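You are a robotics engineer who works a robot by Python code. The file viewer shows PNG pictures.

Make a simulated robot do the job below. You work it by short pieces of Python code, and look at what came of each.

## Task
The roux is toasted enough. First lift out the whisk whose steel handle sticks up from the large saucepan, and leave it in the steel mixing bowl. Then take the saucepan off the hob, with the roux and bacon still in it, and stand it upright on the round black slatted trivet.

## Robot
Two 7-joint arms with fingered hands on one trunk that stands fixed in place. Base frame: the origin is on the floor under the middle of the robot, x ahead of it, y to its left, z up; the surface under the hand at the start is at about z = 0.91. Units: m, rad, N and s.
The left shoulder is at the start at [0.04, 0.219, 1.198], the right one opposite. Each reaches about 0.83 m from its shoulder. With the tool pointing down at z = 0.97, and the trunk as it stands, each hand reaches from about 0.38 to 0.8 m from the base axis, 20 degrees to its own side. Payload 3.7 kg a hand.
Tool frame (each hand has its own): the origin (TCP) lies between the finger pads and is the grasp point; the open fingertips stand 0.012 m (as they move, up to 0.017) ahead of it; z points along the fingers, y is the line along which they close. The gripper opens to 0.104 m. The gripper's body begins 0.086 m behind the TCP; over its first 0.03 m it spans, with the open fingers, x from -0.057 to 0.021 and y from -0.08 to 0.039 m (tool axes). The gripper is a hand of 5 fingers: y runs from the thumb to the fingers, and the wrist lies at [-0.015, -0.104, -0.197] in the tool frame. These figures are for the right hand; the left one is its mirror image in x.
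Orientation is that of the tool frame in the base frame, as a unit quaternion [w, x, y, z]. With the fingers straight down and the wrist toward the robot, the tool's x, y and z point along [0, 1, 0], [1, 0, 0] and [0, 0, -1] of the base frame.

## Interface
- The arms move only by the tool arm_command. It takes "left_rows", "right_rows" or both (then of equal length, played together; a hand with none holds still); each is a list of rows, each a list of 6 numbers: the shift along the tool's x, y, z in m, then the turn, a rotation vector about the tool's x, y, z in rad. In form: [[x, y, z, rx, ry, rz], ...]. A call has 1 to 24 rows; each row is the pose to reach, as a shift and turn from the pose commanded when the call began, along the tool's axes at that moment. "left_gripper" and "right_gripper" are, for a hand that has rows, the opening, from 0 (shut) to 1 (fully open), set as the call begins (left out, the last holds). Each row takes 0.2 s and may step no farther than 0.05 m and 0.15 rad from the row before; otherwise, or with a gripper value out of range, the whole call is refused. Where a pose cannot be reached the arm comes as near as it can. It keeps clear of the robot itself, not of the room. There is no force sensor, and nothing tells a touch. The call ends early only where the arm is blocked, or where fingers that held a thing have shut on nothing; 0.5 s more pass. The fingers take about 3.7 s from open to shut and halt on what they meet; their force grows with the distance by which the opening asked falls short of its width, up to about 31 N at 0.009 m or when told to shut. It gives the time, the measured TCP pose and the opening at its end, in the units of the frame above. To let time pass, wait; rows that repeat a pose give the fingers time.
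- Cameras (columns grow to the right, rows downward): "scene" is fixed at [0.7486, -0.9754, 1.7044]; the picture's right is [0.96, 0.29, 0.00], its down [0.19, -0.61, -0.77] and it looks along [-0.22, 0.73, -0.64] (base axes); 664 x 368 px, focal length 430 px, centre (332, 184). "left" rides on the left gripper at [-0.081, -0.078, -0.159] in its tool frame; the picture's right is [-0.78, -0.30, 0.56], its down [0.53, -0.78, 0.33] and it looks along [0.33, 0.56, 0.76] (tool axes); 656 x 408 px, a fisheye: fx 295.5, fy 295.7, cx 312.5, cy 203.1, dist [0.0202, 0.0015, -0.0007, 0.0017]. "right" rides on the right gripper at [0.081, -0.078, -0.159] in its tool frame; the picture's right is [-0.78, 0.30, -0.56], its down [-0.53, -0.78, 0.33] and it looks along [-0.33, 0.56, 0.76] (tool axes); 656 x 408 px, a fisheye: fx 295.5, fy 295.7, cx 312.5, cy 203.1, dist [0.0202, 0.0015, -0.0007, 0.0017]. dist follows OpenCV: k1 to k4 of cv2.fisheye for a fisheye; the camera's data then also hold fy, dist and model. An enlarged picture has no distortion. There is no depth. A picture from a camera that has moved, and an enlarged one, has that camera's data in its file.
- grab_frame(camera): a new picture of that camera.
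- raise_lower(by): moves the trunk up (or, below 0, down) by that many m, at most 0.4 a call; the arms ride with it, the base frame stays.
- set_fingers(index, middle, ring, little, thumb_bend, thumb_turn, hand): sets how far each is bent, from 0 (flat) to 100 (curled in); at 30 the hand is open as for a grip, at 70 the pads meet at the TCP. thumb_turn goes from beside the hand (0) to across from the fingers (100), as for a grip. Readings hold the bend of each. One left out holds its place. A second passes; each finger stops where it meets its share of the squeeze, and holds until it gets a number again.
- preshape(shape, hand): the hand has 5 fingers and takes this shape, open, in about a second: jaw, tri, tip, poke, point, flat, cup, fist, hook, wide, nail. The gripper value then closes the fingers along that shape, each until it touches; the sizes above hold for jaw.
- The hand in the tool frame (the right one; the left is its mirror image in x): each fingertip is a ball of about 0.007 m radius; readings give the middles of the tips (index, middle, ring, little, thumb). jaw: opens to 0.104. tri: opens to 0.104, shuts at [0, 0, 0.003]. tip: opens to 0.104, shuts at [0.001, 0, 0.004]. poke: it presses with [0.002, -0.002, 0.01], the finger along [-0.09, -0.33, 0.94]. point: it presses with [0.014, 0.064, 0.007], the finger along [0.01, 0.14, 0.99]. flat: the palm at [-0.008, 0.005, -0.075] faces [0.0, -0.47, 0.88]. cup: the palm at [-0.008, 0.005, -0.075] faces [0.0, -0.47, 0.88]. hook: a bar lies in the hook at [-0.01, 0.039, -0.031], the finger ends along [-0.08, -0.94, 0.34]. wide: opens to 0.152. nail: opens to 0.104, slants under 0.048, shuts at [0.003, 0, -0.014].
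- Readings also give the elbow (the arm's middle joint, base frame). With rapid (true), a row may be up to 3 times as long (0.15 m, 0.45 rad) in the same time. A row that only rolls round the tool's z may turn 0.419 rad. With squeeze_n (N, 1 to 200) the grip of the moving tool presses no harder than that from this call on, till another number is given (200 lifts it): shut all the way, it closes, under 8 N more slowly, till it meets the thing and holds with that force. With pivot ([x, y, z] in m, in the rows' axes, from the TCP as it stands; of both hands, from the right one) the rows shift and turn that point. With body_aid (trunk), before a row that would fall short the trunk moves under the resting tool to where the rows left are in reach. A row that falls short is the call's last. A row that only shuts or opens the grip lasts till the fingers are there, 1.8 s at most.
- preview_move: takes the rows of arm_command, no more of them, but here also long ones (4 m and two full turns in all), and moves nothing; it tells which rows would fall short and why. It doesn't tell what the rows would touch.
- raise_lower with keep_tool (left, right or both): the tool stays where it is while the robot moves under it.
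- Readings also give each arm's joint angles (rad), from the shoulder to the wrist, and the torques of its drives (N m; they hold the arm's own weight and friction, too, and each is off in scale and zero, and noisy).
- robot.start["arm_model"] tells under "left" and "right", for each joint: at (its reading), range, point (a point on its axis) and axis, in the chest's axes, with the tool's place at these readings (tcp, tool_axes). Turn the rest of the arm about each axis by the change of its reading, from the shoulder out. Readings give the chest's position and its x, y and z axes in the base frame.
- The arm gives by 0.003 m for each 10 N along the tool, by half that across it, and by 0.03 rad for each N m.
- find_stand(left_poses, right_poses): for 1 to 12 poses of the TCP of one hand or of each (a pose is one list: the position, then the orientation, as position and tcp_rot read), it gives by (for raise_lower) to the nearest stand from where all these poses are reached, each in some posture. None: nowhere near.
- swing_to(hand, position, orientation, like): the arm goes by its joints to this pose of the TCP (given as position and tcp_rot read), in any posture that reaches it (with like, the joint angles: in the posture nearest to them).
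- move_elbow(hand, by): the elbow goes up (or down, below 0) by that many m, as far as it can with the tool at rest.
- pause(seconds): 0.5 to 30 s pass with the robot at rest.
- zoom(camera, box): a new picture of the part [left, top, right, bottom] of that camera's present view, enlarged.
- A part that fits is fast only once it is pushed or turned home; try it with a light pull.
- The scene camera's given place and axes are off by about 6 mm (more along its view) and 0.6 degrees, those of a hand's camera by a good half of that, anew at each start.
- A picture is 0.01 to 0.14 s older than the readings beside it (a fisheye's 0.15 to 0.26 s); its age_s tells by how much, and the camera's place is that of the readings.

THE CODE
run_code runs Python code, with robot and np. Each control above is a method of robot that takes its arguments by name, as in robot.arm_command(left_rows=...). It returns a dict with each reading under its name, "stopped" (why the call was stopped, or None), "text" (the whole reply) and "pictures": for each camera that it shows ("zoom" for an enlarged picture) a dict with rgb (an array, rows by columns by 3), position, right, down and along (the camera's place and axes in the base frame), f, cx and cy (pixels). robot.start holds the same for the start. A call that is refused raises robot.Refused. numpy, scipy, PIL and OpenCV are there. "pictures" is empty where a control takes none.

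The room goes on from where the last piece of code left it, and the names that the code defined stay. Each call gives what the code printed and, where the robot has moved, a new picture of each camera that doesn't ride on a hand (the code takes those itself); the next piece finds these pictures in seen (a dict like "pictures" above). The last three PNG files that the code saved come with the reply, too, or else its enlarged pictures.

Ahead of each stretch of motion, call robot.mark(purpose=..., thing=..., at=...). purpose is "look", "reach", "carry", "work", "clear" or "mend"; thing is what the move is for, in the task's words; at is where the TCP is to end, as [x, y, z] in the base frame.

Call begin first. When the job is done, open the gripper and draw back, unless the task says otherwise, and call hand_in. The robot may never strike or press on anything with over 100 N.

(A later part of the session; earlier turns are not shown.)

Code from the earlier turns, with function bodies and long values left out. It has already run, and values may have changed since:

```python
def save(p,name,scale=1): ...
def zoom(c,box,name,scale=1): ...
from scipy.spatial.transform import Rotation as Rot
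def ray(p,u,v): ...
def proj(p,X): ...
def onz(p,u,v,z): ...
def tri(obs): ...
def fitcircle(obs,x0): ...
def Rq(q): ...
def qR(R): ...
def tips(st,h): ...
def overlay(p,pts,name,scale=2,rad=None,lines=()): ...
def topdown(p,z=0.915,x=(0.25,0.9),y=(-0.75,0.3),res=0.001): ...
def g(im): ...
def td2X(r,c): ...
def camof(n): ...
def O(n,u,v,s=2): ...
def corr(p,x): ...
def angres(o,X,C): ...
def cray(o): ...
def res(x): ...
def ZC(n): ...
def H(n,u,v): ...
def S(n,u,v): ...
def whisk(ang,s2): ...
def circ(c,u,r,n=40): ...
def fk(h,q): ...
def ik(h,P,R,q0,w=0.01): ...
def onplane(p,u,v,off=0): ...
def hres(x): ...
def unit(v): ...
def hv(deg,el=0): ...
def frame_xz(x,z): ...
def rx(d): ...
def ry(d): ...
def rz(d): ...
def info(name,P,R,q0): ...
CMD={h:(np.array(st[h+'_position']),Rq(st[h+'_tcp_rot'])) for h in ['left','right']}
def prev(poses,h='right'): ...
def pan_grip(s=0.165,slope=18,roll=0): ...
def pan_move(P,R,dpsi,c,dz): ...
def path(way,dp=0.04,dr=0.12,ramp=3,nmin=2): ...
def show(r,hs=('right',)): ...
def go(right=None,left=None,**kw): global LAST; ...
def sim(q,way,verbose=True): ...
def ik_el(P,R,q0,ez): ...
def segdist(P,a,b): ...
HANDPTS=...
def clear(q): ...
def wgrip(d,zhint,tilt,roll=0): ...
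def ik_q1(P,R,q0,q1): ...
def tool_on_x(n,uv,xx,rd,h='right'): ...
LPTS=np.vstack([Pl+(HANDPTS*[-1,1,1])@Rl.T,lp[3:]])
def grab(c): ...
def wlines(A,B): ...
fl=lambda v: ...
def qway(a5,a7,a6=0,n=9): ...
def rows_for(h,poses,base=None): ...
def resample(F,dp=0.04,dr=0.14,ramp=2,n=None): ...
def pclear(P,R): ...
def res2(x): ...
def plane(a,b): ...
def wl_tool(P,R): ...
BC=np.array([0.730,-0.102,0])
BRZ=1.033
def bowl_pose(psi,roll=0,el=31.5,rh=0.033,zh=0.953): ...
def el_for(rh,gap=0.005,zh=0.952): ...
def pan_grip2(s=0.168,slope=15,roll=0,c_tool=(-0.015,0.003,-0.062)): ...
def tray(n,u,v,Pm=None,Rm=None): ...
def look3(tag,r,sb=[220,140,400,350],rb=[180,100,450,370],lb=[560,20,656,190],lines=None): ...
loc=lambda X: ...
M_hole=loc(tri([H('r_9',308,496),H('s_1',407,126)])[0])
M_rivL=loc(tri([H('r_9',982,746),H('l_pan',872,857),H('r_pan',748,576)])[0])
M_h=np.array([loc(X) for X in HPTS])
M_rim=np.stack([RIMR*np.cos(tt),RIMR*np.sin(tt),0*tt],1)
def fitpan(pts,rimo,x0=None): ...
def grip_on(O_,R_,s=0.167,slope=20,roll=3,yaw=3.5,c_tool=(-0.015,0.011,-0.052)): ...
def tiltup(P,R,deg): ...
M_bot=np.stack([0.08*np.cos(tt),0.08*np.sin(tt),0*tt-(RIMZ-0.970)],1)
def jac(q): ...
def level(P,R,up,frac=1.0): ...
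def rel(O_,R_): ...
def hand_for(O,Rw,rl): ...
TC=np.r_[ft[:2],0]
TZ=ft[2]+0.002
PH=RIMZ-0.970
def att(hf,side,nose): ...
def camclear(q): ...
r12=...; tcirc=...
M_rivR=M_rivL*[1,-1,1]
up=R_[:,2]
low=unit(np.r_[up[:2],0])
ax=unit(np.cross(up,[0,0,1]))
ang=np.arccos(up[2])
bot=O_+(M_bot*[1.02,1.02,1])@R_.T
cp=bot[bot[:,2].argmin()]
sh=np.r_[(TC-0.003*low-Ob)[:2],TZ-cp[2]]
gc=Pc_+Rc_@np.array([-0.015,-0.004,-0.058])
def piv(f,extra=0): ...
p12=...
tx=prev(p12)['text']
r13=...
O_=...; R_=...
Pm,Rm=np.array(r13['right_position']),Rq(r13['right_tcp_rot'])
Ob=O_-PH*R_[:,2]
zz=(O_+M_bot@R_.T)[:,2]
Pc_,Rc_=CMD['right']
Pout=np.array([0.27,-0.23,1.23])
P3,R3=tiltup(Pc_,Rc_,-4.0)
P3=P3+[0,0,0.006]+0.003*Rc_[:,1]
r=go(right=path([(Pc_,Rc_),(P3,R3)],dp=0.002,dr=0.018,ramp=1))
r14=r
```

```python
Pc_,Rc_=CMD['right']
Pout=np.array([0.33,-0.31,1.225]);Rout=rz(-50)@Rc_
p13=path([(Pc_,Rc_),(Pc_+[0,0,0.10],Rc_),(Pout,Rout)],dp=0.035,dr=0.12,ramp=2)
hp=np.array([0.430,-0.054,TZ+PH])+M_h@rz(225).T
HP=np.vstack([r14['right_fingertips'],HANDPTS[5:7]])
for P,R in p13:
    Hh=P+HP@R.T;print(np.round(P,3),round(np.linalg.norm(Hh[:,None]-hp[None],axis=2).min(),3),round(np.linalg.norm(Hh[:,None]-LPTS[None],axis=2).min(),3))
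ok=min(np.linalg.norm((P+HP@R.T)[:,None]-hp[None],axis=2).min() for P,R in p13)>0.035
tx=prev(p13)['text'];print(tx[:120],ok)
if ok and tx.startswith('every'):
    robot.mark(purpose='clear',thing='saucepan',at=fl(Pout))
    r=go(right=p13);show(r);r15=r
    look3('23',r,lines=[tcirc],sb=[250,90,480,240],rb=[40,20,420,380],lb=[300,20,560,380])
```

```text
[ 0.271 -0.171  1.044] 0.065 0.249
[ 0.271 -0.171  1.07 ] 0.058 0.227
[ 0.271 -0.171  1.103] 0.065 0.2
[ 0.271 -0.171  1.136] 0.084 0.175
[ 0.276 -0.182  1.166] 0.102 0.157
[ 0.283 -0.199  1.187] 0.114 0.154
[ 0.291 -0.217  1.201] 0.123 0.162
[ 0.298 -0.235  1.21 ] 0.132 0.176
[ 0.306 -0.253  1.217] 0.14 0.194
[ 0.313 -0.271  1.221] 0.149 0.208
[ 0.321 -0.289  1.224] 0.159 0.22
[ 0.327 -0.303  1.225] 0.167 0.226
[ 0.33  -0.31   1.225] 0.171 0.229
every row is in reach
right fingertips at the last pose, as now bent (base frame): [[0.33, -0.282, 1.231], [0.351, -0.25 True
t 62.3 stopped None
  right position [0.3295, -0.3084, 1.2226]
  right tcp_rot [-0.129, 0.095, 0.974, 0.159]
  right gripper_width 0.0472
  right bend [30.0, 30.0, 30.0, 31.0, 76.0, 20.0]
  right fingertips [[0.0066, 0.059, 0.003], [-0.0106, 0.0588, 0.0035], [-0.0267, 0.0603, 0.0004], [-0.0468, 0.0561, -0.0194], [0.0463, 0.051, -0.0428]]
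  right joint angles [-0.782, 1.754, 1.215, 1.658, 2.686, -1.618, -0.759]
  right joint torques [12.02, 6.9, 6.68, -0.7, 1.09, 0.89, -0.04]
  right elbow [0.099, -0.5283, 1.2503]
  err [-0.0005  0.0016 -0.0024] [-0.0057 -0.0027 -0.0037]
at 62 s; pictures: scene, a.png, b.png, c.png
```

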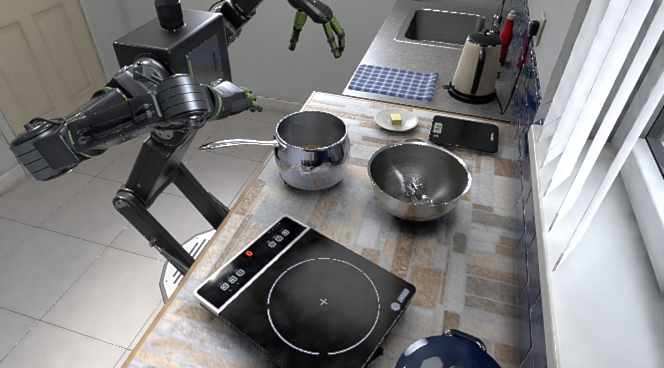

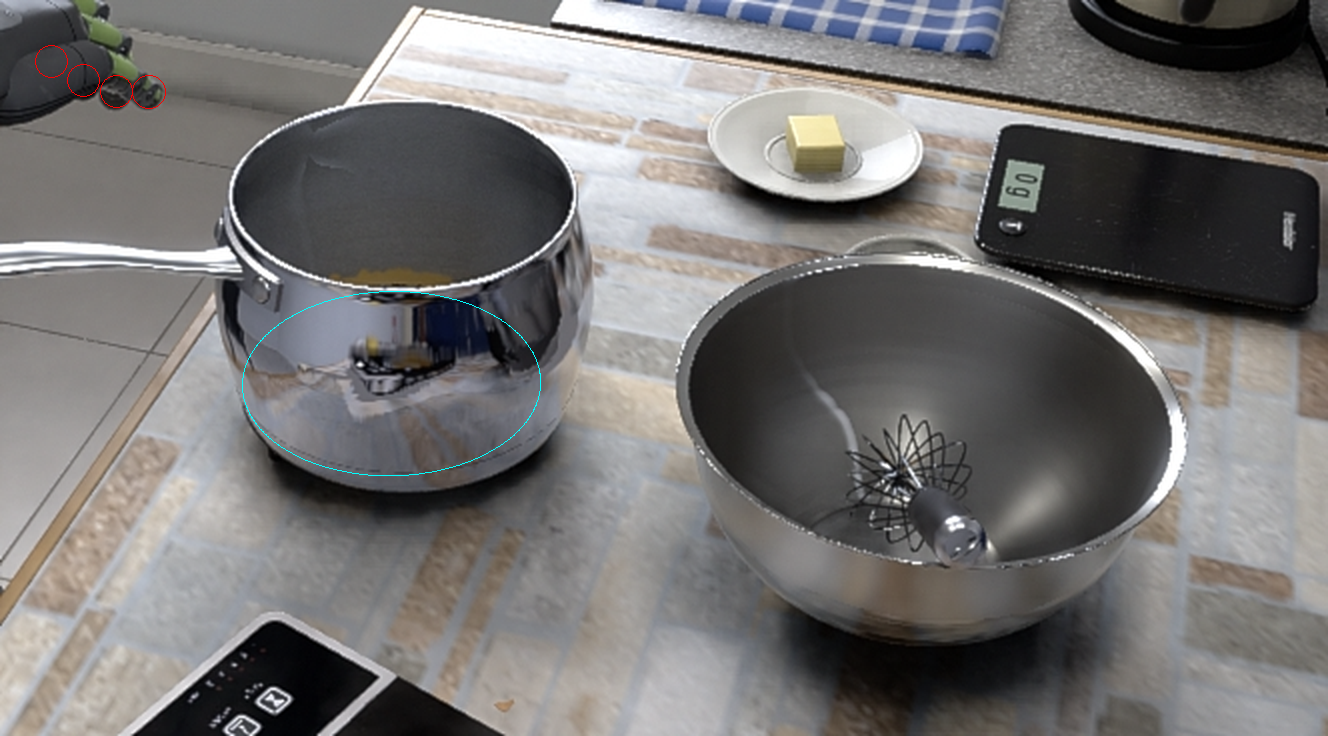

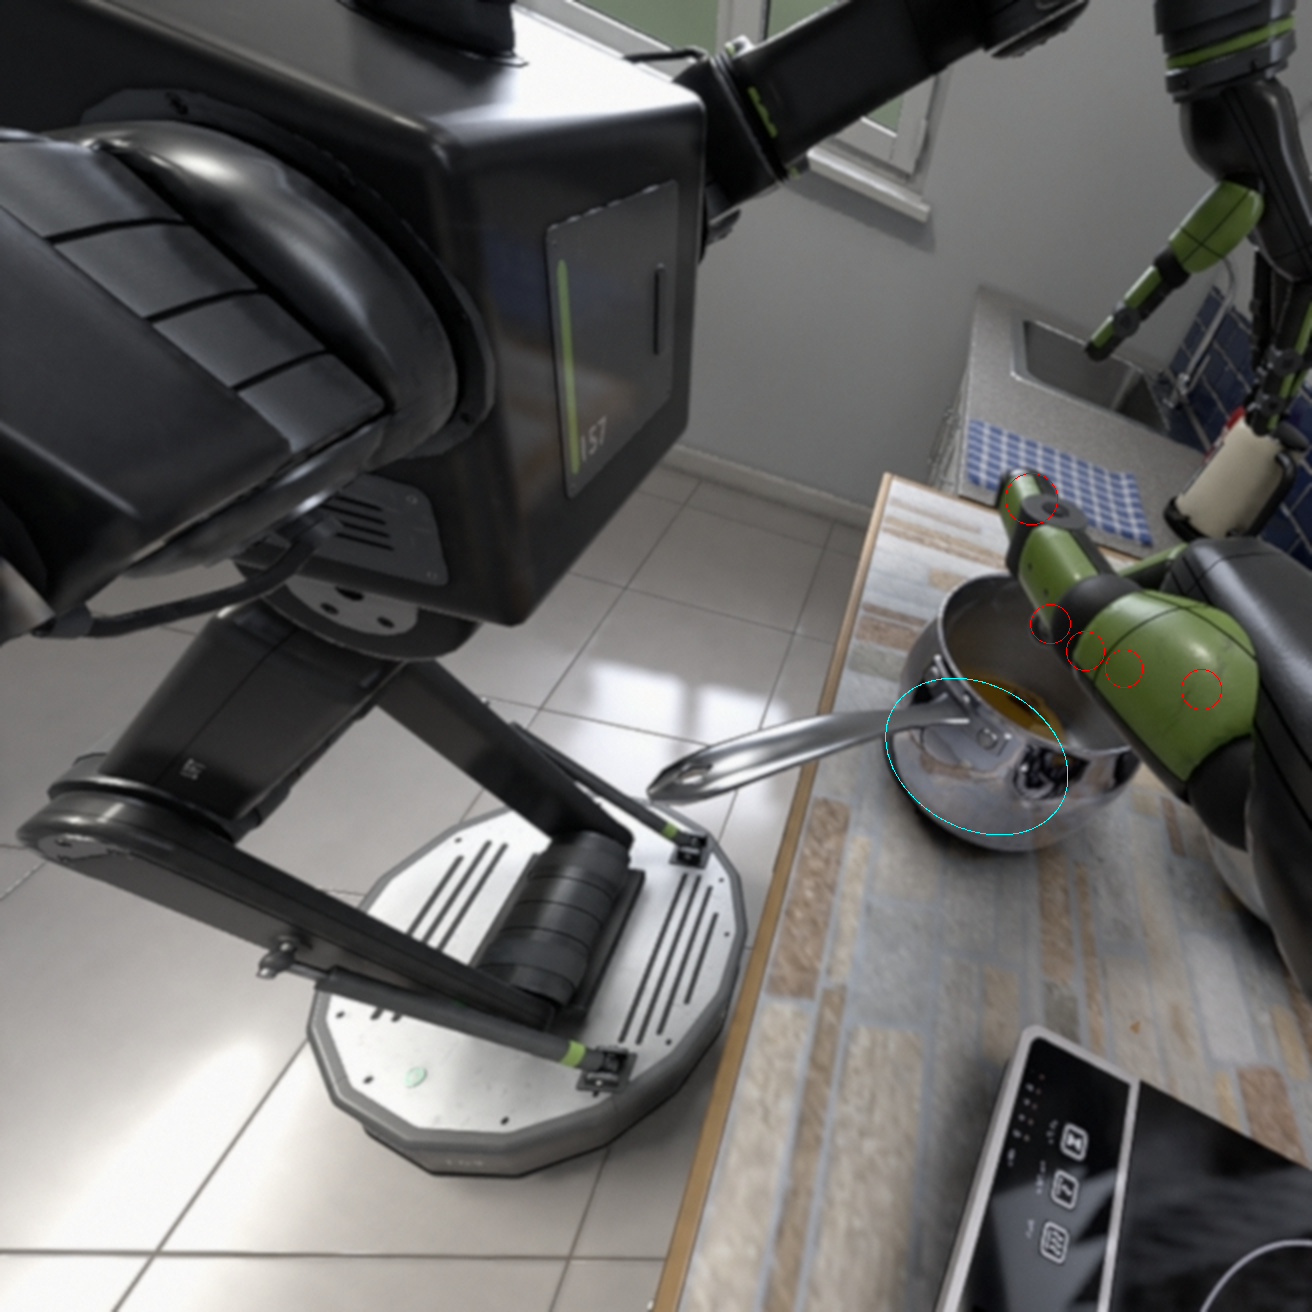

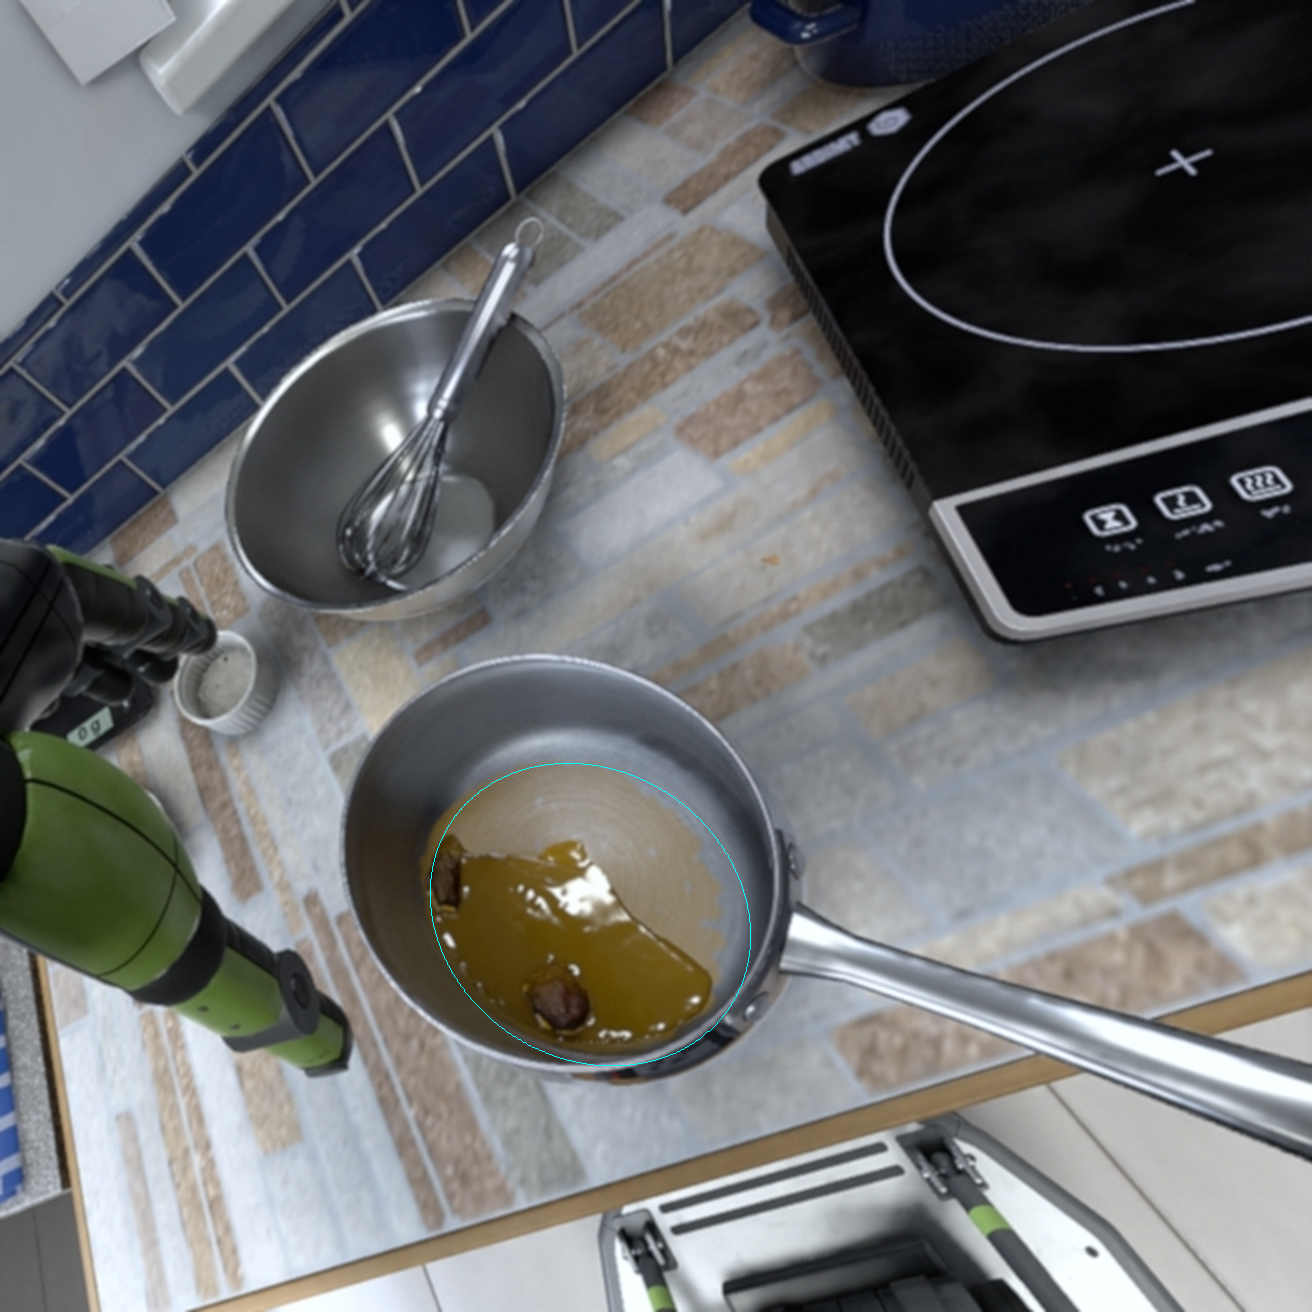

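```python
O_,R_=fitpan([(M_hole,H('r_23',692,775)),(M_rivR,H('l_23',794,860)),(M_rivL,H('l_23',757,1006)),(M_rivR,H('s_23',261,289))],
 [H('s_23',*a) for a in [(410,102),(577,195),(405,290),(231,198),(290,125),(530,130),(520,265)]]+[H('l_23',*a) for a in [(540,657),(343,850),(590,1070),(785,880)]],(O_,R_))
Ob=O_-PH*R_[:,2];print(Ob,TC,TZ,np.linalg.norm((Ob-TC)[:2]),'handle tip',O_+R_@M_h[-1])
print('bowl now',[np.round(np.linalg.norm((onz(*H('s_23',*a),BRZ)-BC)[:2]),3) for a in [(677,385),(900,255),(1188,435),(900,563)]])
print('trivet foot',onz(*H('s_23',274,457),0.91))
```

```text
rim centre [ 0.4304 -0.0563  1.0695] up [-0.0177 -0.0042  0.9998] heading -137.8 handle-up tilt -0.9 side tilt 0.5 maxres 0.0013290424550247459
[ 0.4329 -0.0557  0.9275] [ 0.4178 -0.0449  0.    ] 0.9268751324589599 0.018489339420019305 handle tip [ 0.2115 -0.2546  1.0886]
bowl now [np.float64(0.128), np.float64(0.128), np.float64(0.131), np.float64(0.13)]
trivet foot [ 0.3692 -0.1158  0.91  ]
at 62 s; pictures: none, as the robot has not moved
```

Request:
hand_in()

```text
Handed in.
```

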